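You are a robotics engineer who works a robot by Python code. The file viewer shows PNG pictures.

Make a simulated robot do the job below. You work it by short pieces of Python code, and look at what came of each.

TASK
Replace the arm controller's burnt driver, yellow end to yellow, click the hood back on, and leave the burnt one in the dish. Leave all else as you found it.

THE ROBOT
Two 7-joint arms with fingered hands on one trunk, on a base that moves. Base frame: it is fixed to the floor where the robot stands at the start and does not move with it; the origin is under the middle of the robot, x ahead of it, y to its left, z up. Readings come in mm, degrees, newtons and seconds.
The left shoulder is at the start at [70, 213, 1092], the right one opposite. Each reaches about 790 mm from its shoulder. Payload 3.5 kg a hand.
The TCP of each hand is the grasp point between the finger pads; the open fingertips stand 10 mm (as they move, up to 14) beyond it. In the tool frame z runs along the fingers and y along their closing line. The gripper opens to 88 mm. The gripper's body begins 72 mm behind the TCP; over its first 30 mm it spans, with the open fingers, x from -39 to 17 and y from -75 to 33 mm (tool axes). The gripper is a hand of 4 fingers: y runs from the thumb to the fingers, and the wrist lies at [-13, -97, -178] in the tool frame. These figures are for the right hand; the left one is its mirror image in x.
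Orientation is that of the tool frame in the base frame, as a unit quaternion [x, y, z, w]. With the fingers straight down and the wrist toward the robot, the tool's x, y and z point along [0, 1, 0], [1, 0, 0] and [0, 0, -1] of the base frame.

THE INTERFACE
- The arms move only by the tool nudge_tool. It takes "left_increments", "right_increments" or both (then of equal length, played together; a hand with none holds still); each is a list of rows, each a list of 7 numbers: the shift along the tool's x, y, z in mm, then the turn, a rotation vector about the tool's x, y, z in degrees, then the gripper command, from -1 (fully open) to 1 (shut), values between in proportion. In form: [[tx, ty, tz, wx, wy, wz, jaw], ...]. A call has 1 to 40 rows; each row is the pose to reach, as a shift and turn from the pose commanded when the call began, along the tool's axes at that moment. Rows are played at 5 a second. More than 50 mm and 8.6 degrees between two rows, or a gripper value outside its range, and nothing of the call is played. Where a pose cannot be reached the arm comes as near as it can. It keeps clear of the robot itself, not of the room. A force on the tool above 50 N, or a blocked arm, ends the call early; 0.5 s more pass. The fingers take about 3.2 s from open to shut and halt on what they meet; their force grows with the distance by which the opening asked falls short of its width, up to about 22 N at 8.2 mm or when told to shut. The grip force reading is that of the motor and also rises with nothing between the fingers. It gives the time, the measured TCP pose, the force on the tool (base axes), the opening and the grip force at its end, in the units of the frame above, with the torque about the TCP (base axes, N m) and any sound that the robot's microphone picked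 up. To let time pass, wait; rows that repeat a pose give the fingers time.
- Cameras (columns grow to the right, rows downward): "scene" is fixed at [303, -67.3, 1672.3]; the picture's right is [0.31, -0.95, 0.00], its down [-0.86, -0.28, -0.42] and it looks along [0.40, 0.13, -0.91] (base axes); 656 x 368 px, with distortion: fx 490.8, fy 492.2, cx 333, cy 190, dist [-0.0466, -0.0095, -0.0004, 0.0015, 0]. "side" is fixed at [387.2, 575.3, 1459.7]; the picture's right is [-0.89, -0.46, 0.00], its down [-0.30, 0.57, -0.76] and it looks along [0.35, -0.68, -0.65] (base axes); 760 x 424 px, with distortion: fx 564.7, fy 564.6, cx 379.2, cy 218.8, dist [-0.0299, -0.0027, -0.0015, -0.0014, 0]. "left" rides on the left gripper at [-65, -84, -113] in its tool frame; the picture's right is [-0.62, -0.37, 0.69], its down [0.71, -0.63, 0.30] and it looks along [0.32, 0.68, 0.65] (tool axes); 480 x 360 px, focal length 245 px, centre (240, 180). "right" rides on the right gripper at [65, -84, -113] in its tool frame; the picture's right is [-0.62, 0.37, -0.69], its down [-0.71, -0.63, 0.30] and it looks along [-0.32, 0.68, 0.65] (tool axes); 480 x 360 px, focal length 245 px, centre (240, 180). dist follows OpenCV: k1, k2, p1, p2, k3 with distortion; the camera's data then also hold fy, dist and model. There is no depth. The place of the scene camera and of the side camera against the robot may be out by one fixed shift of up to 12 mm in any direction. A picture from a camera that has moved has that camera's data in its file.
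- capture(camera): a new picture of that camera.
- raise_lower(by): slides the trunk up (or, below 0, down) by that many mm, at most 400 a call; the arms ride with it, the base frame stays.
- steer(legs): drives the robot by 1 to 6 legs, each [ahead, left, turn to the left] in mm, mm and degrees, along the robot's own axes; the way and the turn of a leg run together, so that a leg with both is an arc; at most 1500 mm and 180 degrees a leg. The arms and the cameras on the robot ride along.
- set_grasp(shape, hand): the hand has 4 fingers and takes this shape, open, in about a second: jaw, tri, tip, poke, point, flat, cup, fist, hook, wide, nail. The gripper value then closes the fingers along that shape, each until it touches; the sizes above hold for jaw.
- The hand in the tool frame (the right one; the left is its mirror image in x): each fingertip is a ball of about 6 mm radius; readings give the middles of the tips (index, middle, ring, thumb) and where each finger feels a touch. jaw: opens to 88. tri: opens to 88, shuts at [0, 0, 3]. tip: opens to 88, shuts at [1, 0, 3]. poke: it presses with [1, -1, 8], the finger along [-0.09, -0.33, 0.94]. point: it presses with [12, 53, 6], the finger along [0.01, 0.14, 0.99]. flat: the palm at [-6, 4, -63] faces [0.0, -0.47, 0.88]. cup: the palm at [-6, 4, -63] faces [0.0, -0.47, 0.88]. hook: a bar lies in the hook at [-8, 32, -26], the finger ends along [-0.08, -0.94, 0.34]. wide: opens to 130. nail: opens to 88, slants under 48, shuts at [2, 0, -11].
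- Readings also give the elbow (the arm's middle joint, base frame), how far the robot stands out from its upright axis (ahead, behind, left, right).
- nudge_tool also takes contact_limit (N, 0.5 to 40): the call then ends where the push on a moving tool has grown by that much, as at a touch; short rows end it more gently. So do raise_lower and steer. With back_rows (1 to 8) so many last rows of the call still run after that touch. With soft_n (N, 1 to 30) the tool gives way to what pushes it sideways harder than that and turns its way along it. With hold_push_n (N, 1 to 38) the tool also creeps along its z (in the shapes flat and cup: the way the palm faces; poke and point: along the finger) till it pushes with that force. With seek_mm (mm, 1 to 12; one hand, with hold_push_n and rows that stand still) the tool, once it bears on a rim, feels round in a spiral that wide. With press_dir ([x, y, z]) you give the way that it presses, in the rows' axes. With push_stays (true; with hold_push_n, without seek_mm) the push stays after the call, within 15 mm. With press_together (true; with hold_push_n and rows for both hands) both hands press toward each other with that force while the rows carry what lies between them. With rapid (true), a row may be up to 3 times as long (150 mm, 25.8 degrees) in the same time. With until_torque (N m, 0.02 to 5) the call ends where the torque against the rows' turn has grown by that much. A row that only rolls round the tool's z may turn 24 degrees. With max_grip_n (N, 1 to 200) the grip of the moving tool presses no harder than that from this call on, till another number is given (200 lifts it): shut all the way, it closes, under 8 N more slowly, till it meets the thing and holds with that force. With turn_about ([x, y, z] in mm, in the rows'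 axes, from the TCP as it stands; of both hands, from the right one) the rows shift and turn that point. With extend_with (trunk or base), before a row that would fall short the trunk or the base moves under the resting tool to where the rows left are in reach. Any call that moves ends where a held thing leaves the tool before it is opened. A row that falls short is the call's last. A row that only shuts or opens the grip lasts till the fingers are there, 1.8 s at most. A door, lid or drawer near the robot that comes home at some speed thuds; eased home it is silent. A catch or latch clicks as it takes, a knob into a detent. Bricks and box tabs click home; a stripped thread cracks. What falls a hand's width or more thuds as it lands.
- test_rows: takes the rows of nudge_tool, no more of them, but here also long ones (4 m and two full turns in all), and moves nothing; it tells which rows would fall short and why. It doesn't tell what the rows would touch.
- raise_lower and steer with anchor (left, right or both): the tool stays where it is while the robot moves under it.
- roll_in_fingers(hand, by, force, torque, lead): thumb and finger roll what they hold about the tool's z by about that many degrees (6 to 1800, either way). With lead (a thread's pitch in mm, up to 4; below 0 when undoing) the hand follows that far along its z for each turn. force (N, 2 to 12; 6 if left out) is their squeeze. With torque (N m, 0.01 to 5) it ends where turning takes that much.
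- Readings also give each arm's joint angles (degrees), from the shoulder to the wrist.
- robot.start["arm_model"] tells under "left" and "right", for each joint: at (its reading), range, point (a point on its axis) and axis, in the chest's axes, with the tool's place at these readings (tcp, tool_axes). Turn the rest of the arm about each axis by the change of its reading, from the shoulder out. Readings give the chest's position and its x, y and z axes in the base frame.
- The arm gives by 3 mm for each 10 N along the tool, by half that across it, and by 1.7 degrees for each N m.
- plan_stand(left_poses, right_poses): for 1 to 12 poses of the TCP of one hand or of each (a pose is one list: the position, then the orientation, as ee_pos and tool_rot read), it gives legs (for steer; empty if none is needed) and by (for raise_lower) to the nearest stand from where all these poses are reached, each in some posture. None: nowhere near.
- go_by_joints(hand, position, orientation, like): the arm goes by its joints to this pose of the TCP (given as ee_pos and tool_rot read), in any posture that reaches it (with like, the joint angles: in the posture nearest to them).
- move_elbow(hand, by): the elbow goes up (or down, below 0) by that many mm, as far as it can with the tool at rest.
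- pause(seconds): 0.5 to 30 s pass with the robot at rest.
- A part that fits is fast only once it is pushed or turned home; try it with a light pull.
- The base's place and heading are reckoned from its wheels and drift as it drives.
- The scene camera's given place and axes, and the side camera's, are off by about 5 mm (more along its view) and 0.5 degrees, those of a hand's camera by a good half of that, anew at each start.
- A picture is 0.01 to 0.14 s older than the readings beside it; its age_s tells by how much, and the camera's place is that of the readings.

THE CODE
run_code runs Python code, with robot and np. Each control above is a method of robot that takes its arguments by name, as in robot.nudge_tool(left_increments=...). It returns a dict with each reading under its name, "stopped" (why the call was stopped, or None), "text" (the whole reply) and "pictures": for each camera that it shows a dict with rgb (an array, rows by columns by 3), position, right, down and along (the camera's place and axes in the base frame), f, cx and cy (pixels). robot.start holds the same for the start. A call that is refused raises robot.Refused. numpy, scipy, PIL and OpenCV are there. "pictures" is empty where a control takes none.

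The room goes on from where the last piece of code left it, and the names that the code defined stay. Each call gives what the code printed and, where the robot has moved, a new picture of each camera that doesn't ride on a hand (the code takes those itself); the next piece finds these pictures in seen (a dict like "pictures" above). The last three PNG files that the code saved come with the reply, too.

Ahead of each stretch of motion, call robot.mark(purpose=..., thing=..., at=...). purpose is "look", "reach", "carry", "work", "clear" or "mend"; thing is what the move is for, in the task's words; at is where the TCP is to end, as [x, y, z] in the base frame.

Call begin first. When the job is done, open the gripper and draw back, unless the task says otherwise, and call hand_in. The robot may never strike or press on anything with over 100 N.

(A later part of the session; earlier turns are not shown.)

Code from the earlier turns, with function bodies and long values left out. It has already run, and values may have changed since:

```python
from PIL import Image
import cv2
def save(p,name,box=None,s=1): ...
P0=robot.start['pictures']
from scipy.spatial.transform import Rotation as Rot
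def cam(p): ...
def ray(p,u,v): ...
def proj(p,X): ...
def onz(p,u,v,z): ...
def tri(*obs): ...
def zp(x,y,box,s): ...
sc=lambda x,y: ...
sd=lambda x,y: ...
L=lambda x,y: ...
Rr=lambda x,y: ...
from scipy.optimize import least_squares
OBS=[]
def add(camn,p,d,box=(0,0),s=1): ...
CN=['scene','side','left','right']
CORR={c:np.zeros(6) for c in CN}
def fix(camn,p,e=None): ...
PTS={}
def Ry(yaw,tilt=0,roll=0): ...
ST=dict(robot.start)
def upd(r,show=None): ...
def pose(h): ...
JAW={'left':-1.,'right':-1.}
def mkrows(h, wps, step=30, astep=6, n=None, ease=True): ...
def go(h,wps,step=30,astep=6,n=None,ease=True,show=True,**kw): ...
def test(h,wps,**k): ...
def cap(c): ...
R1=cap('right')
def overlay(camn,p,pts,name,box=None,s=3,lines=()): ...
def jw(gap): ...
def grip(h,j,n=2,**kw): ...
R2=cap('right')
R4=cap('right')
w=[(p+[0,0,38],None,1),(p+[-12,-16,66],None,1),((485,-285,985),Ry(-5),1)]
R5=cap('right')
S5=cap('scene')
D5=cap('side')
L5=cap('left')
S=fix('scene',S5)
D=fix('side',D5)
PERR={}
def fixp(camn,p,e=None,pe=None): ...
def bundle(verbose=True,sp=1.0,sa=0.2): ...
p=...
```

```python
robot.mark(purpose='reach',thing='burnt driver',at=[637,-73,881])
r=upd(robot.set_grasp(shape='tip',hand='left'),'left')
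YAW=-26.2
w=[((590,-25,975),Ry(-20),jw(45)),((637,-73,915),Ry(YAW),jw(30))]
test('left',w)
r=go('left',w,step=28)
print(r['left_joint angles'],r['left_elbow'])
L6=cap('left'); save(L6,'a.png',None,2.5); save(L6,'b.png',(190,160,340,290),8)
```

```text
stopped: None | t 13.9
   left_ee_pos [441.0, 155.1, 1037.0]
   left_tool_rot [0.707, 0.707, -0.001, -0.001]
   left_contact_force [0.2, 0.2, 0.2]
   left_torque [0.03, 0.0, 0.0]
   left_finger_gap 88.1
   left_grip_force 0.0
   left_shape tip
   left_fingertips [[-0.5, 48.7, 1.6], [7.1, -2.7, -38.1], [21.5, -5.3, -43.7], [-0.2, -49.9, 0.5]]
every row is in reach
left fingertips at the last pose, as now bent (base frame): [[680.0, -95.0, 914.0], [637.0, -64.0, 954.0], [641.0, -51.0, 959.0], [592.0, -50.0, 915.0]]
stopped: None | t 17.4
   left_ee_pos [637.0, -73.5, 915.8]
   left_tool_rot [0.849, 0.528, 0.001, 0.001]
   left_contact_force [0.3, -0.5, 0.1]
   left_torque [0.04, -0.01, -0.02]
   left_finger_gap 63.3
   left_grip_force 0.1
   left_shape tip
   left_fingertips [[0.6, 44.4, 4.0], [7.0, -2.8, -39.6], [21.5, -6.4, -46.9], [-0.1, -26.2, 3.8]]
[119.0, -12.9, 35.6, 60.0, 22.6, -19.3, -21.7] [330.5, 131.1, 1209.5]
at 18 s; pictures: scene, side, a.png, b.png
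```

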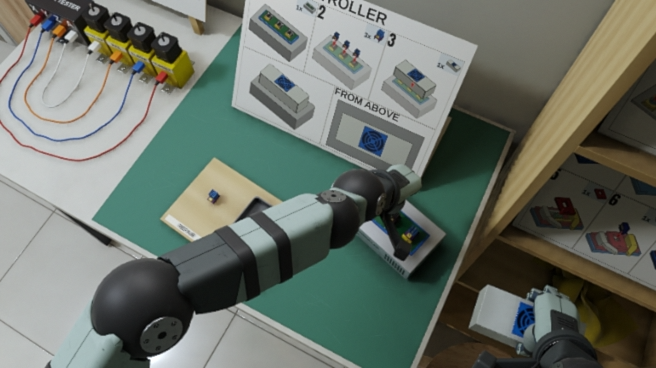

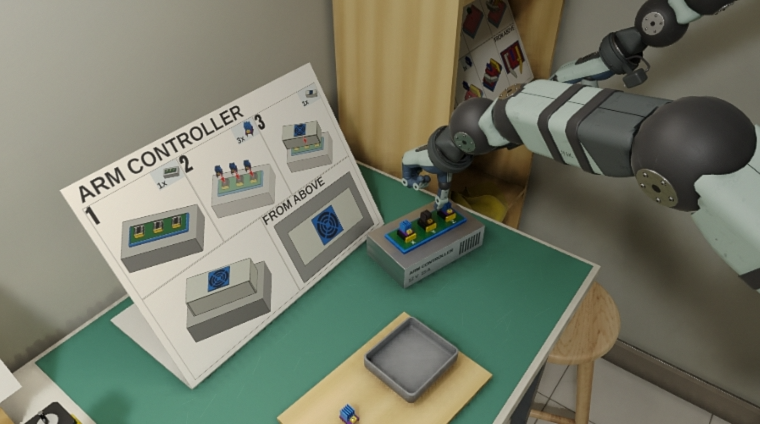

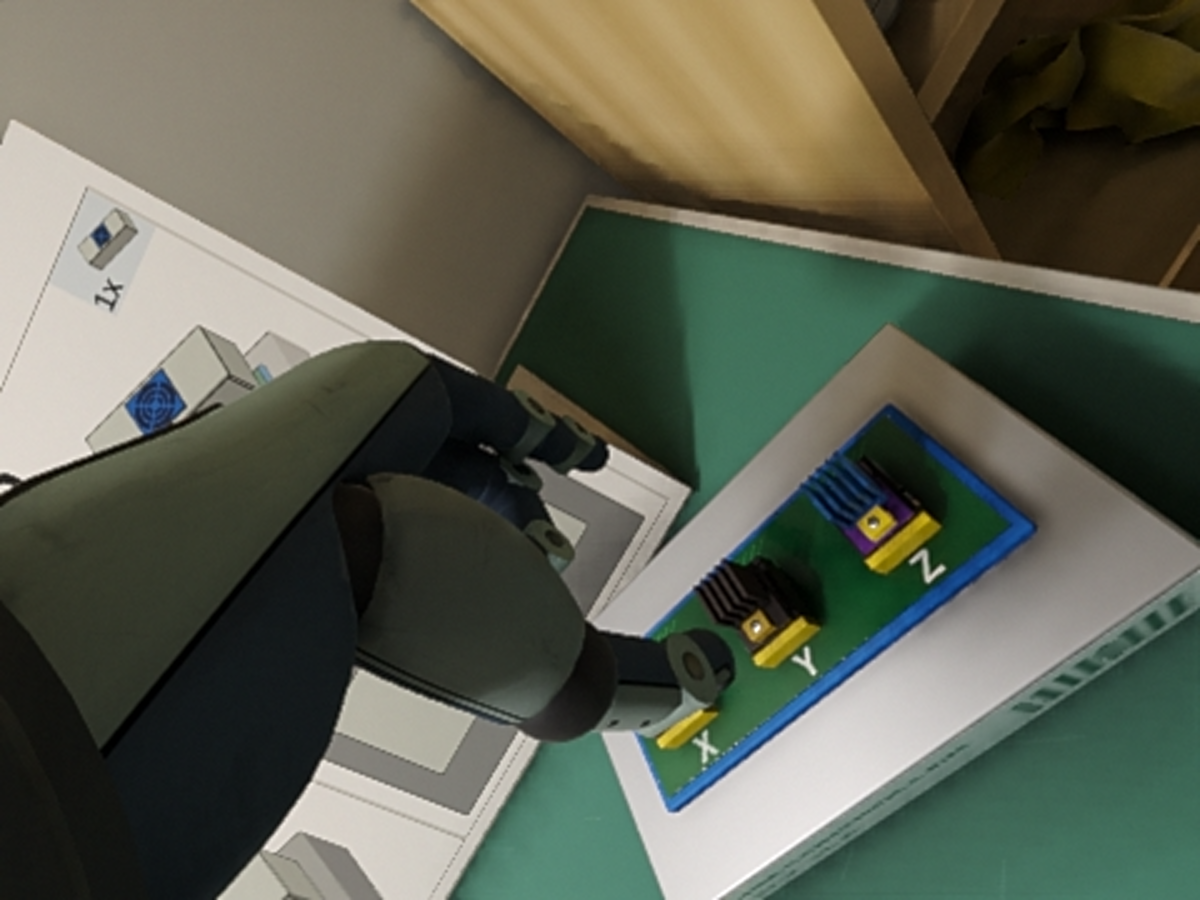

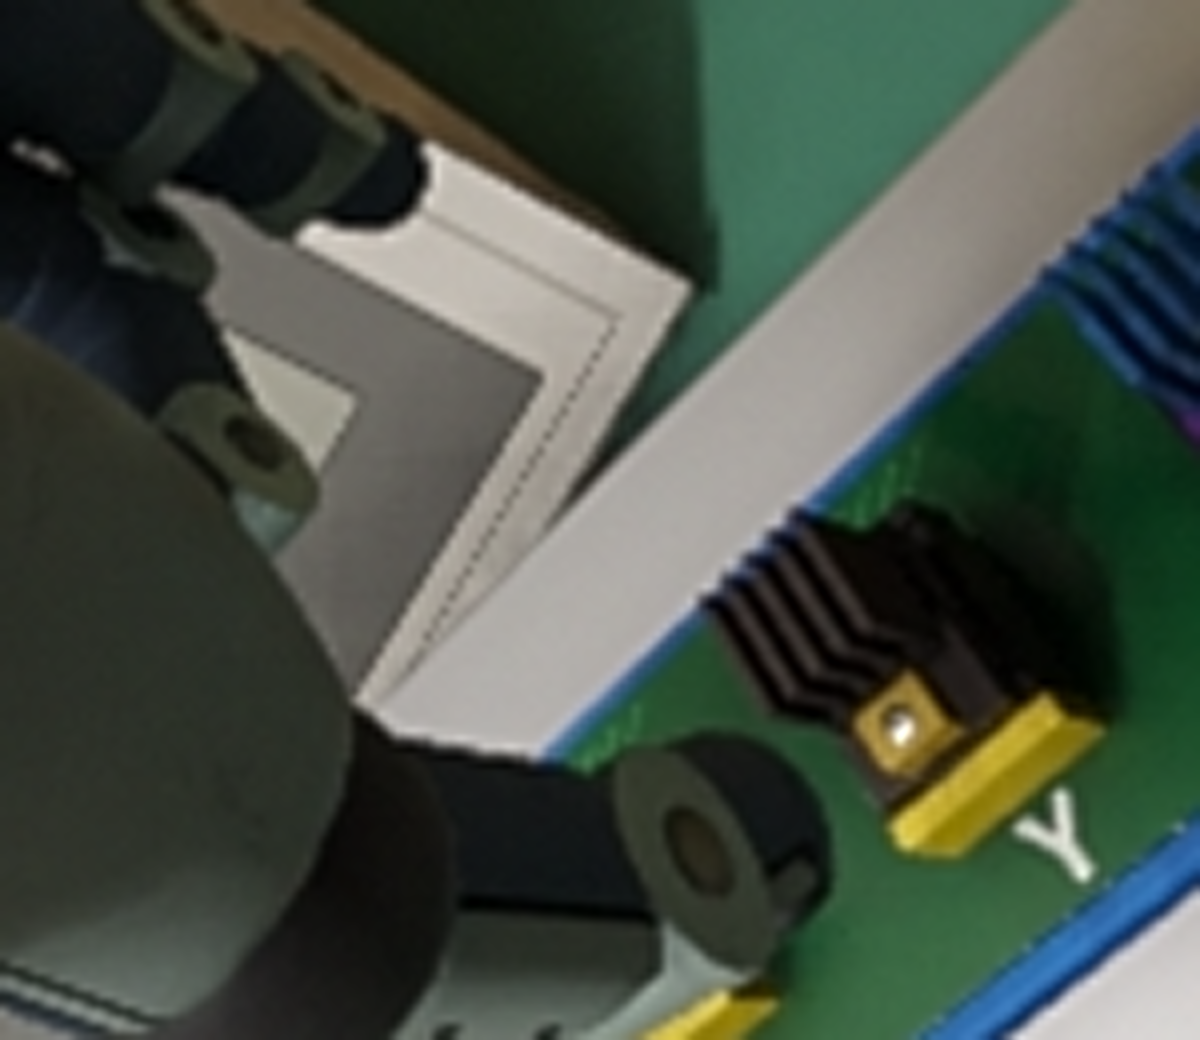

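```python
r=robot.capture(camera='left'); print(r['text'])
L6=r['pictures']['left']
def bright(p,g=0.6):
    return (255*(p['rgb']/255.)**g).astype(np.uint8)
save(bright(L6),'b.png',(265,170,385,280),10)
save(L6,'a.png',(220,110,480,360),4)
```

```text
taken
at 19 s; pictures: b.png, a.png
```

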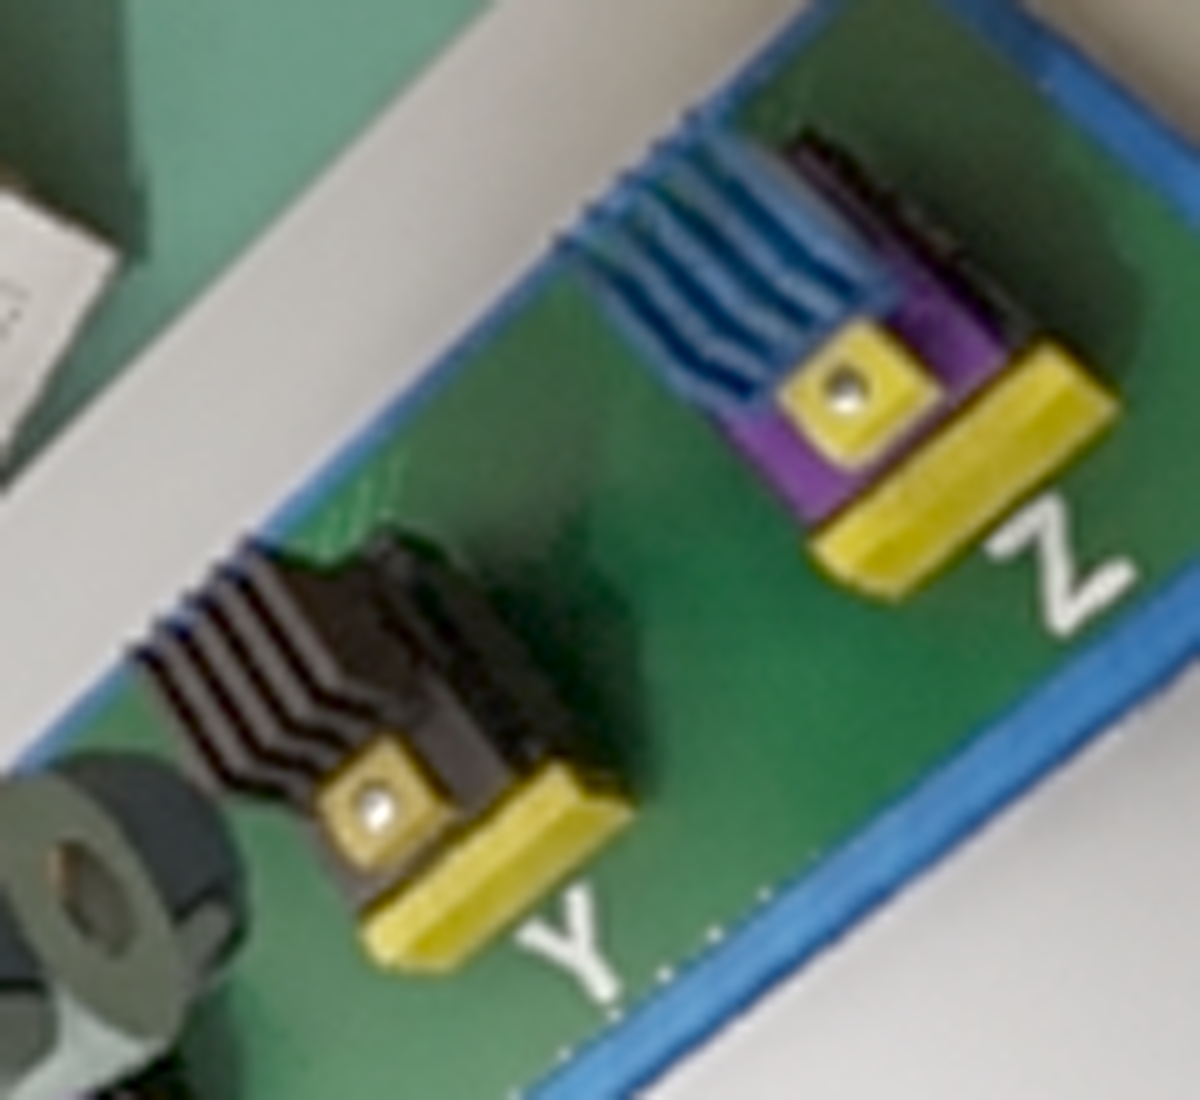

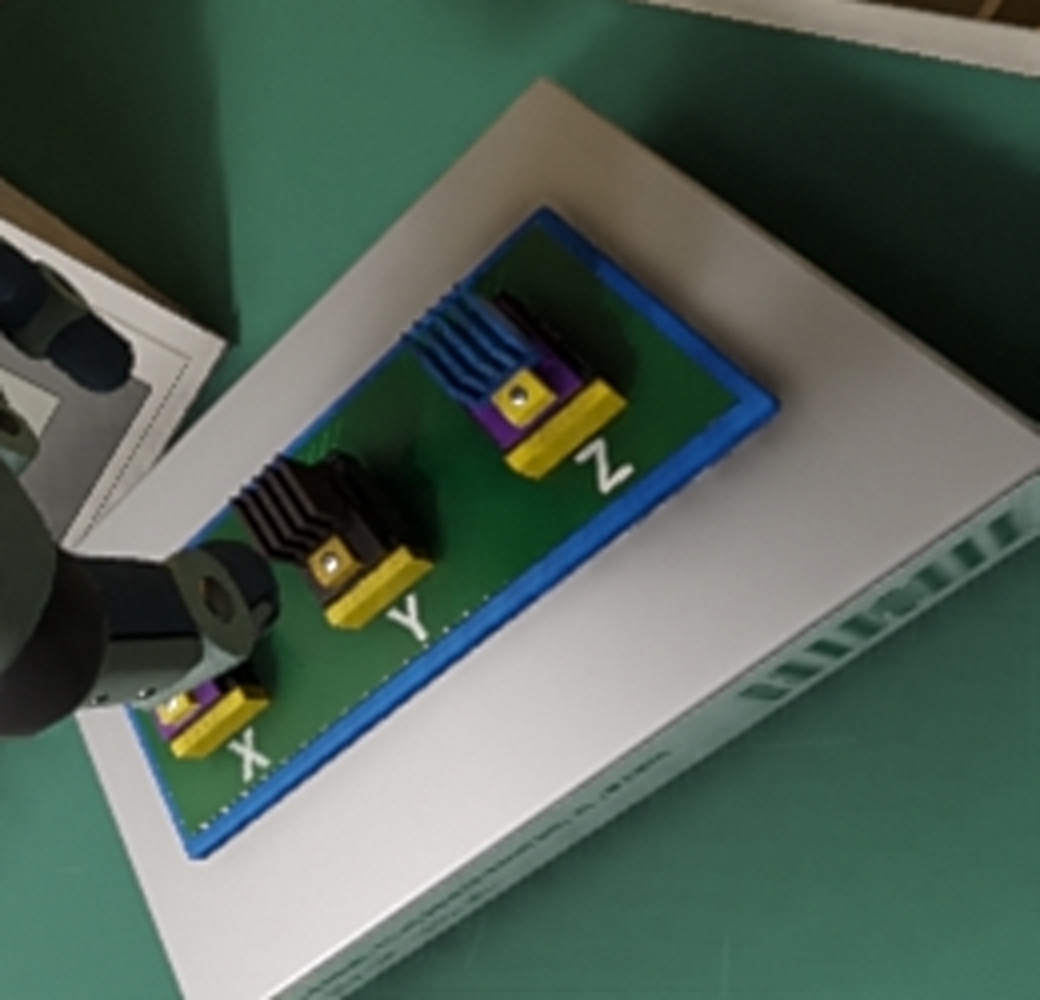

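```python
add('left',L6,{'base fr top':(543,75),'rim fr':(545,203),'rim nr':(779,404),'rim nl':(191,856),'Xtrim':(176,707)},(220,110),4)
add('left',L6,{'Ytrim':(378,806),'Ztrim':(850,392),'Ysink':(233,667),'Zsink':(685,249),'Zy l top':(826,575),'Zy r top':(1076,366),'Zy r bot':(1122,407)},(265,170),10)
bundle()
q=fixp('left',L6)
z10=lambda x,y:zp(x,y,(265,170),10)
C=(PTS['base nl top']+PTS['base fr top']+PTS['base fl top']+PTS['base nr top'])/4
vv=PTS['base nl top']-PTS['base nr top']+PTS['base fl top']-PTS['base fr top']; YAW=np.degrees(np.arctan2(vv[1],vv[0]))-90
print(C,YAW)
RC=Rot.from_euler('z',YAW,degrees=True)
loc=lambda X:RC.inv().apply(np.array(X)-C)
for k in ['Xsink','Ysink','Zsink','Xtrim','Ytrim','Ztrim','Zy l top','Zy r top','Zy r bot','rim nl','rim nr','rim fl','rim fr']: print(k,loc(PTS[k]))
zs=PTS['Ysink'][2];zt=PTS['Ytrim'][2]-.5
print('sink',[loc(onz(q,*z10(*a),zs)) for a in [(130,655),(252,538),(335,682),(215,796),(557,242),(695,113),(812,250),(675,385)]])
print('trim',[loc(onz(q,*z10(*a),zt)) for a in [(320,800),(388,738),(440,808),(370,873)]])
print('bar',[loc(onz(q,*z10(*a),PTS['Zy l top'][2])) for a in [(360,938),(378,968),(573,787),(555,762)]])
q5=fixp('right',R5)
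print('R5 sink',[loc(onz(q5,*zp(*a,(20,0),12),zs)) for a in [(636,226),(797,246),(873,397),(712,380)]])
print('pcb corner',loc(tri((q,)+z10(815,525),(q5,)+zp(497,312,(20,0),12))[0]),loc(tri((q,)+z10(1008,353),(q5,)+zp(588,492,(20,0),12))[0]))
print(loc(pose('left')[0]))
```

```text
rms 0.8479394601740197 shift [-2.1 -0.6 -2.9]
scene [1.96, 3.23, 0.84, -0.06, -0.03, -0.23]
side [2.24, 4.79, -1.06, -0.05, -0.08, -0.3]
left [-2.63, 0.57, 5.01, 0.27, -0.02, 0.17]
right [1.15, 2.12, 1.27, 0.01, 0.08, -0.17]
 pic right [-0.0, -0.15, 0.04, -0.06, -0.01, 0.09]
 pic left [-0.2, 0.2, 0.01, 0.06, -0.06, 0.04]
 pic right [-0.22, -0.53, -0.2, 0.01, -0.08, -0.1]
 pic right [0.66, 1.89, 0.66, -0.03, 0.14, -0.08]
 pic right [-0.03, -0.09, -0.31, 0.08, 0.07, -0.12]
 pic left [-0.02, -0.0, 0.38, 0.15, -0.05, 0.15]
 pic left [-0.52, -0.0, 0.12, 0.1, 0.09, 0.03]
Hfl [690.5 -21.5 890.3]
Hfr [ 628.5 -146.1  891. ]
Hnl [638.4   3.5 889.9]
Hnr [ 577.2 -121.2  890.5]
Xsink [655.6 -35.3 882.2]
Xtrim [645.5 -30.  873.5]
Ysink [636.8 -72.5 882.5]
Ytrim [628.1 -67.8 873.2]
Zsink [ 618.4 -110.   882.7]
Ztrim [ 609.6 -105.7  873.3]
Zy l top [609.9 -94.4 865.1]
Zy r bot [ 600.4 -112.1  857.5]
Zy r top [ 600.7 -112.5  865.3]
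base fl top [715.6 -17.2 848.6]
base fr top [ 641.5 -168.8  849.1]
base nl bot [625.9  25.9 807.7]
base nl top [626.7  25.9 849.2]
base nr top [ 552.6 -124.9  848.7]
board fl [672.6 301.9 809.8]
board fr [605.2  70.9 809. ]
board nr [452.7 116.3 806.4]
fan [634.8 -70.9 893. ]
fan fl [664.3 -61.1 892.6]
fan fr [ 644.3 -101.8  892.5]
fan nl [623.7 -41.1 891.9]
fan nr [603.2 -81.8 892.5]
hood nl bot [638.9   3.2 850.1]
rim fl [686.5 -22.6 854.8]
rim fr [ 626.8 -141.6  856.9]
rim nl [641.   -1.3 855.2]
rim nr [ 582.  -119.3  855.2]
[634.1 -71.3 848.9] -26.115641852313324
Xsink [ 3.4 41.8 33.3]
Ysink [ 3.   0.1 33.6]
Zsink [  3.  -41.7  33.8]
Xtrim [-7.9 42.  24.6]
Ytrim [-6.9  0.4 24.3]
Ztrim [ -6.8 -41.8  24.4]
Zy l top [-11.5 -31.5  16.2]
Zy r top [-11.9 -51.8  16.4]
Zy r bot [-12.3 -51.5   8.6]
rim nl [-24.6  65.9   6.3]
rim nr [-25.6 -66.1   6.3]
rim fl [25.6 66.7  5.9]
rim fr [ 24.4 -66.4   8. ]
sink [array([ 9.2,  6.4, 33.6]), array([ 9.2, -6.4, 33.6]), array([-2.8, -5.6, 33.6]), array([-3. ,  6.3, 33.6]), array([  9.6, -35.9,  33.6]), array([  9.4, -47.9,  33.6]), array([ -2.8, -47.2,  33.6]), array([ -3.4, -35.5,  33.6])]
trim [array([-3.6,  4.1, 23.8]), array([-3.5, -2.7, 23.8]), array([-9.6, -3. , 23.8]), array([-9.8,  3.9, 23.8])]
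bar [array([-9.7, 10.5, 16.2]), array([-12.1,  10.6,  16.2]), array([-11.3,  -9. ,  16.2]), array([-9.2, -9. , 16.2])]
R5 sink [array([ -3. , -35.6,  33.6]), array([  9.4, -35.3,  33.6]), array([  9.2, -48.7,  33.6]), array([ -3.4, -48.9,  33.6])]
pcb corner [-10.  -34.   20.8] [-10.2 -49.9  21.1]
[ 3.6 -0.7 66.9]
at 19 s; pictures: none, as the robot has not moved
```

```python
def overlay(camn,p,pts,name,box=None,s=3,lines=(),q=None,g=0.7):
    im=bright(p,g); box=box or (0,0,im.shape[1],im.shape[0])
    im=cv2.resize(np.ascontiguousarray(im[box[1]:box[3],box[0]:box[2]]),None,fx=s,fy=s,interpolation=cv2.INTER_CUBIC)
    q=q or fix(camn,p)
    f=lambda X:((proj(q,X)-np.array(box[:2])+.5)*s-.5)
    if len(pts):
        for u in f(pts): cv2.circle(im,(int(round(u[0])),int(round(u[1]))),2,(255,0,0),-1)
    for l in lines:
        cv2.polylines(im,[np.round(f(l)*16).astype(np.int32)],False,(255,0,0),1,cv2.LINE_AA,4)
    Image.fromarray(im).save(name)
def ball(q,X,r=6):
    d=X-q['position']; d/=np.linalg.norm(d); a=np.cross(d,[0,0,1]); a/=np.linalg.norm(a); b=np.cross(d,a)
    return [X+r*(a*np.cos(t)+b*np.sin(t)) for t in np.linspace(0,2*np.pi,30)]
for h,box,nme in(('left',(180,140,330,340),'a.png'),('right',(150,140,300,340),'b.png')):
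    p=np.array(robot.start[h+'_ee_pos']);R=Rot.from_quat(robot.start[h+'_tool_rot'])
    T=p+R.apply(robot.start[h+'_fingertips'])
    overlay(h,P0[h],T,nme,box,6,[ball(P0[h],t) for t in T])
    print(h,R.inv().apply(P0[h]['position']-p))
```

```text
left [ -66.1  -83.7 -113.6]
right [  64.2  -85.4 -113.5]
at 19 s; pictures: a.png, b.png
```

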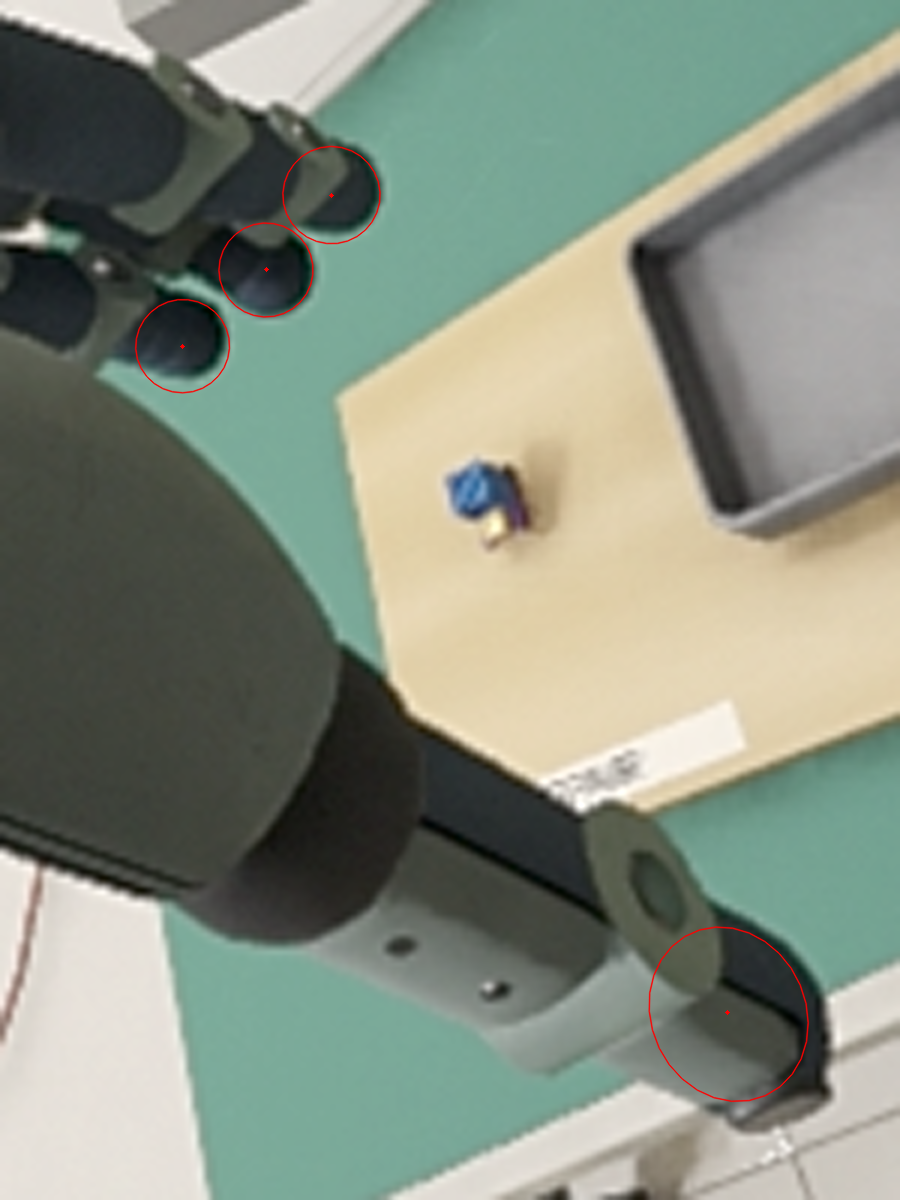

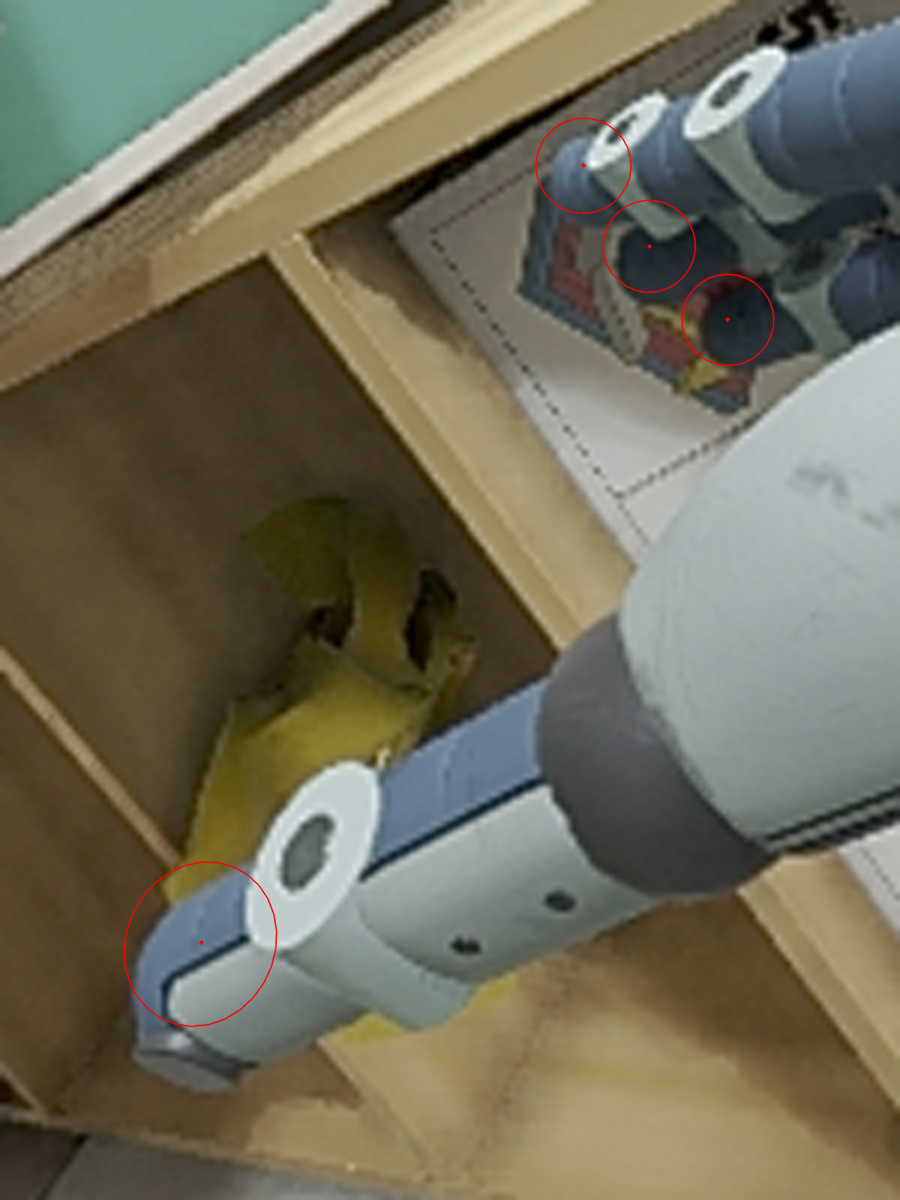

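```python
p,R=pose('left'); print(R.inv().apply(L6['position']-p))
glob=lambda x:C+RC.apply(x)
def campose(h,pic):
    # tool pose as implied by the camera's reported place
    R0=Rot.from_quat(robot.start[h+'_tool_rot']); M=cam(P0[h])[2]@R0.as_matrix()
    R=Rot.from_matrix(cam(pic)[2].T@M)
    return pic['position']-R.apply([-65 if h=='left' else 65,-84,-113]),R
print(campose('left',L6)[0],p, campose('left',L5)[0],campose('left',P0['left'])[0],campose('right',R1)[0],campose('right',R2)[0],campose('right',R4)[0],campose('right',R5)[0])
r=go('left',[(glob([3.1,0,45]),Ry(YAW),jw(22)),(glob([3.1,0,33.2]),Ry(YAW),jw(22))],step=6,contact_limit=3)
print(loc(pose('left')[0]))
L7=cap('left'); print(loc(campose('left',L7)[0]))
def boxl(lo,hi,T):
    (a,b,c),(d,e,f)=lo,hi
    return [T(np.array(l,float)) for l in ([[a,b,f],[d,b,f],[d,e,f],[a,e,f],[a,b,f]],[[a,e,c],[a,b,c],[d,b,c]],[[a,b,c],[a,b,f]],[[d,b,c],[d,b,f]],[[a,e,c],[a,e,f]])]
def drv(T): return boxl((-3,-6.3,21),(9.3,6.3,33.6),T)+boxl((-9.7,-3.4,21),(-3.5,3.4,23.8),T)[:1]+boxl((-10.15,-7.7,19.4),(10.15,7.7,21),T)[:1]
p,R=pose('left');T=p+R.apply(ST['left_fingertips'])
overlay('left',L7,[],'a.png',(200,130,370,290),7,drv(glob)+drv(lambda x:glob(x+[0,-41.9,0]))+[ball(L7,T[0]),ball(L7,T[3])])
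save(bright(L7),'b.png',(200,130,370,290),7)
D7=cap('side');save(bright(D7,.8),'c.png',(390,175,470,255),12)
```

```text
[ -66.3  -82.8 -113.2]
[637.1 -74.6 915.8] [637.  -73.5 915.8] [ 441.5  154.5 1037.7] [ 442.1  155.4 1037.6] [627.2 -73.1 927.6] [632.8 -67.1 874.4] [632.4 -70.  889.2] [ 485.7 -286.6  984.7]
stopped: None | t 21.6
   left_ee_pos [638.4, -70.0, 883.8]
   left_tool_rot [0.849, 0.528, 0.002, -0.001]
   left_contact_force [-0.1, -0.2, 0.0]
   left_torque [0.02, -0.02, -0.01]
   left_finger_gap 24.3
   left_grip_force 0.0
   left_shape tip
   left_fingertips [[-0.6, 16.3, 3.1], [5.7, -2.6, -39.8], [21.3, -5.0, -46.3], [0.7, -18.9, 2.2]]
[ 3.3  3.  34.9]
[ 2.5  1.2 35.1]
at 22 s; pictures: scene, side, a.png, b.png, c.png
```

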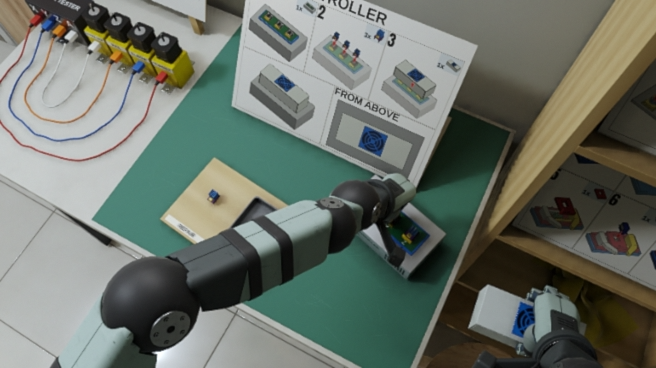

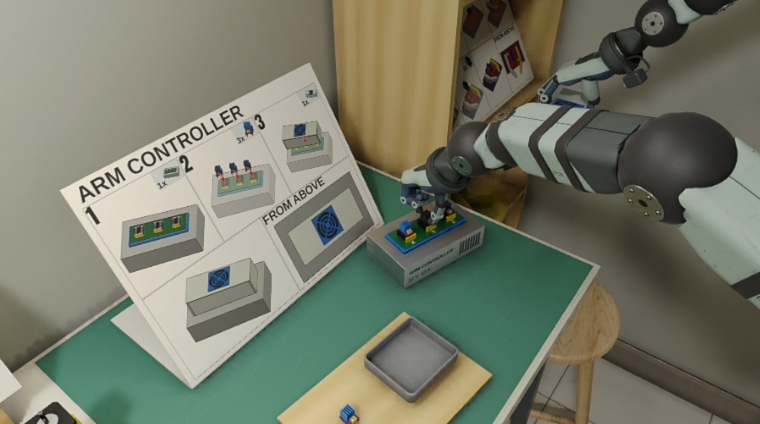

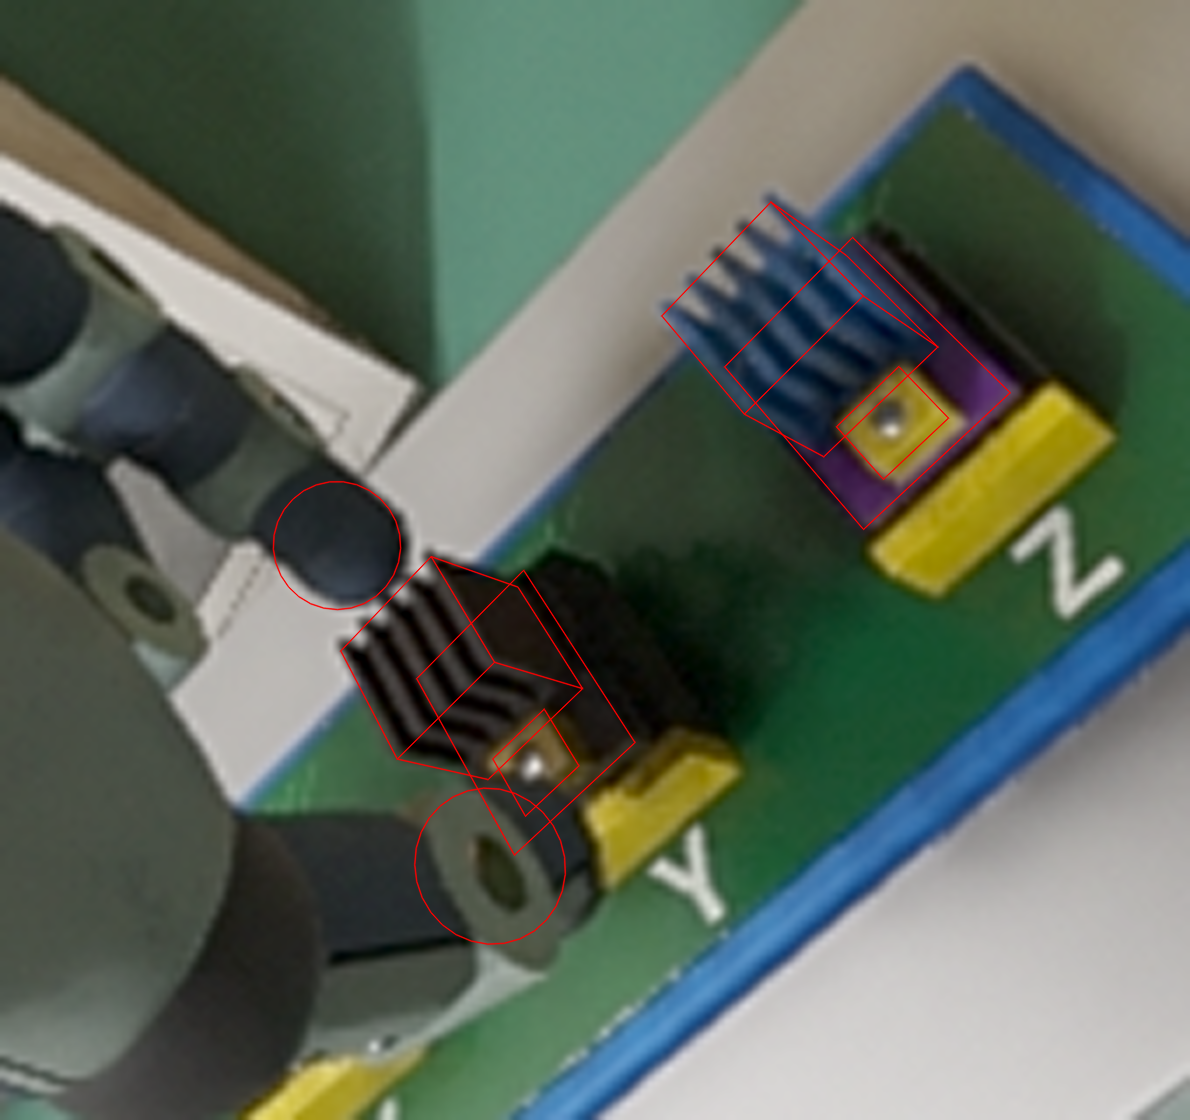

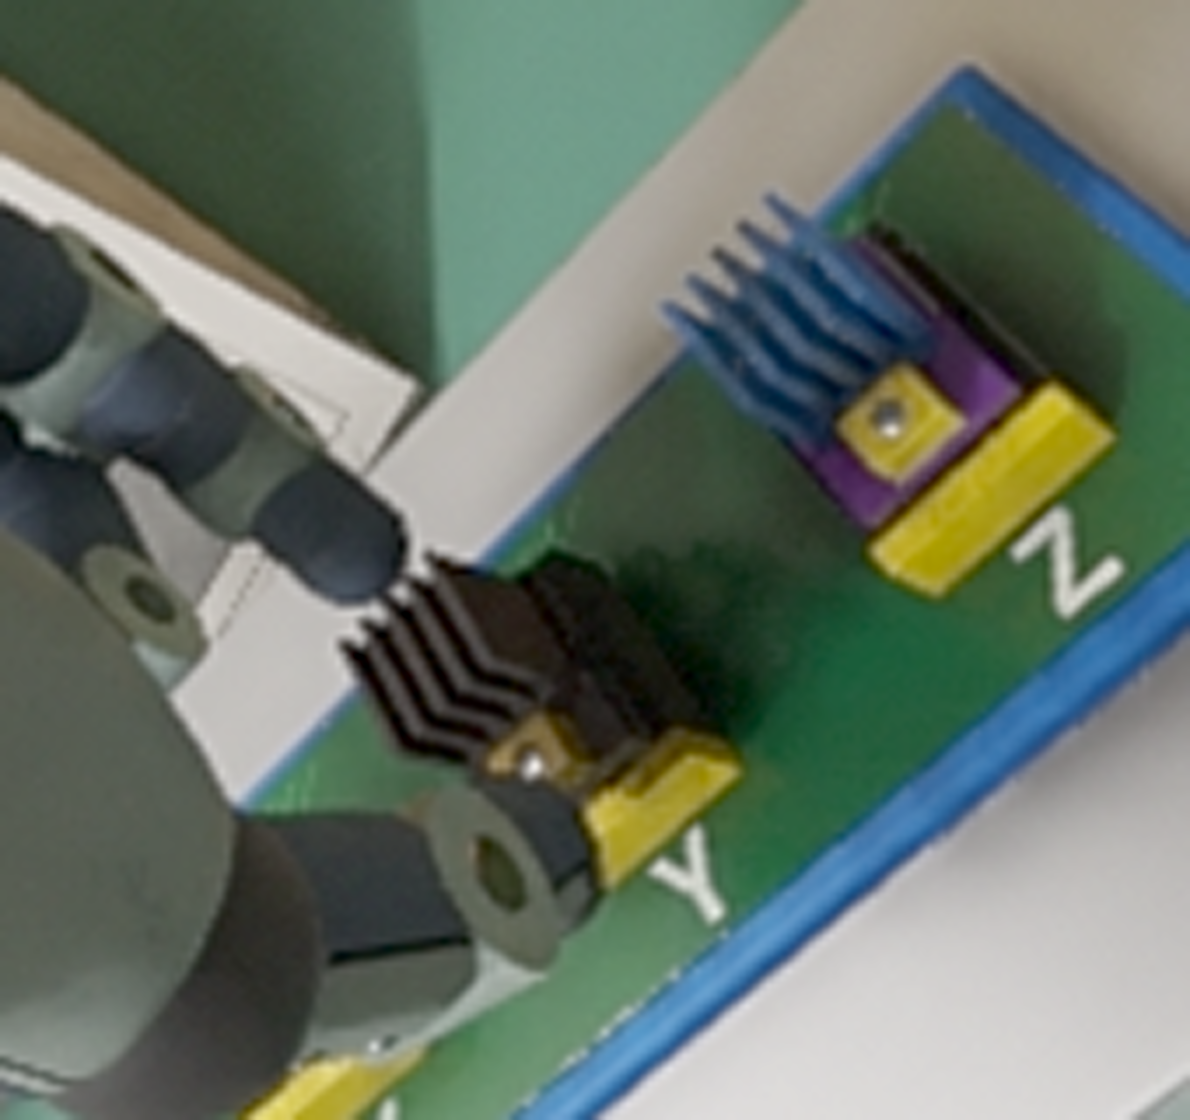

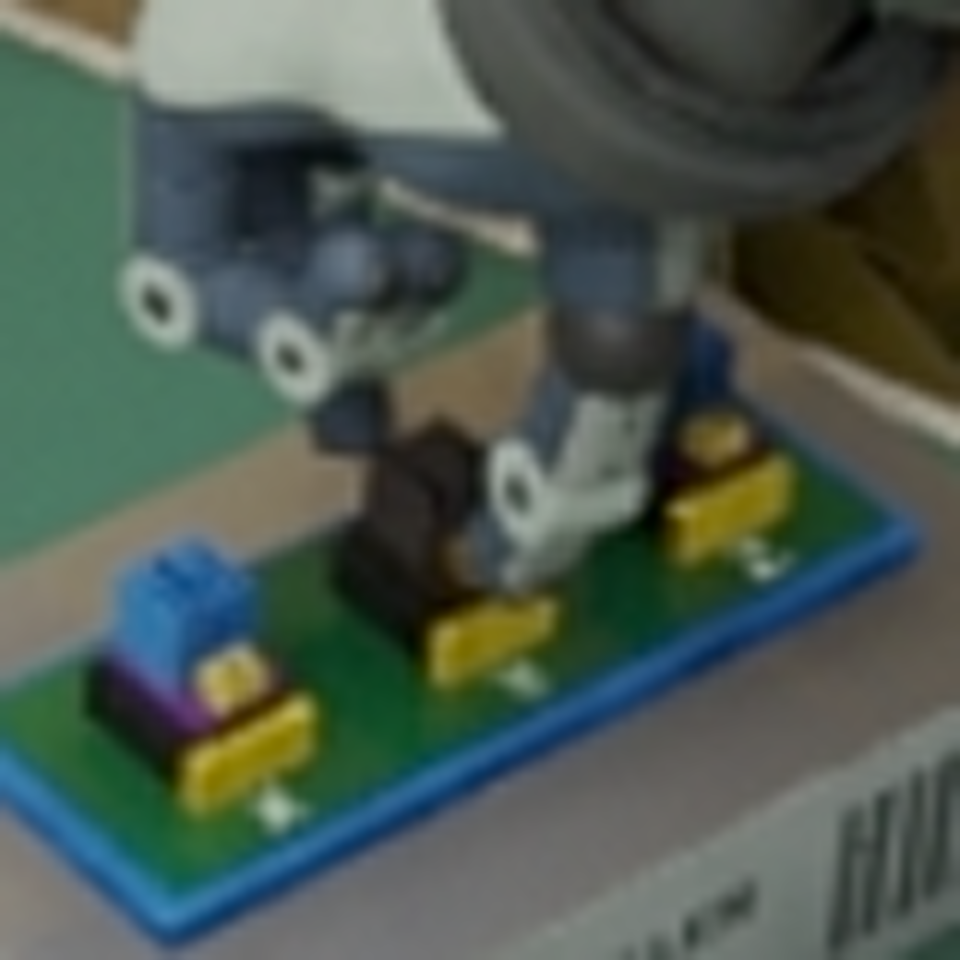

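```python
def rel(h,rows,**kw):
    r=robot.nudge_tool(**{h+'_increments':[list(map(float,x)) for x in rows]},**kw); JAW[h]=rows[-1][6]
    return upd(r,h)
r=rel('left',[[-1.7,0.4,1.7,0,0,0,jw(22)],[-1.7,0.4,1.7,0,0,0,1],[-1.7,0.4,1.7,0,0,0,1]])
L8=cap('left'); print(loc(pose('left')[0]),loc(campose('left',L8)[0]))
p,R=campose('left',L8);T=p+R.apply(ST['left_fingertips'])
overlay('left',L8,[],'a.png',(200,130,370,290),7,drv(glob)+drv(lambda x:glob(x+[0,-41.9,0]))+[ball(L8,T[0]),ball(L8,T[3])])
save(bright(L8),'b.png',(200,130,370,290),7)
D8=cap('side');save(bright(D8,.8),'c.png',(390,175,470,255),12)
```

```text
stopped: None | t 23.7
   left_ee_pos [635.8, -72.3, 881.1]
   left_tool_rot [0.849, 0.529, 0.002, 0.0]
   left_contact_force [1.4, 0.3, 1.2]
   left_mean force [0.44, 0.53, 1.71]
   left_torque [-0.01, 0.04, -0.01]
   left_finger_gap 8.1
   left_grip_force 21.9
   left_shape tip
   left_fingertips [[-1.2, 9.3, 2.9], [7.3, -3.4, -45.0], [21.1, -6.0, -51.4], [-0.5, -9.8, 1.7]]
   left_touch [[-1.3, 7.1, 2.3], None, None, [1.9, -8.9, 6.6]]
[ 2.  -0.2 32.2] [ 2.8  0.4 33.3]
at 24 s; pictures: scene, side, a.png, b.png, c.png
```

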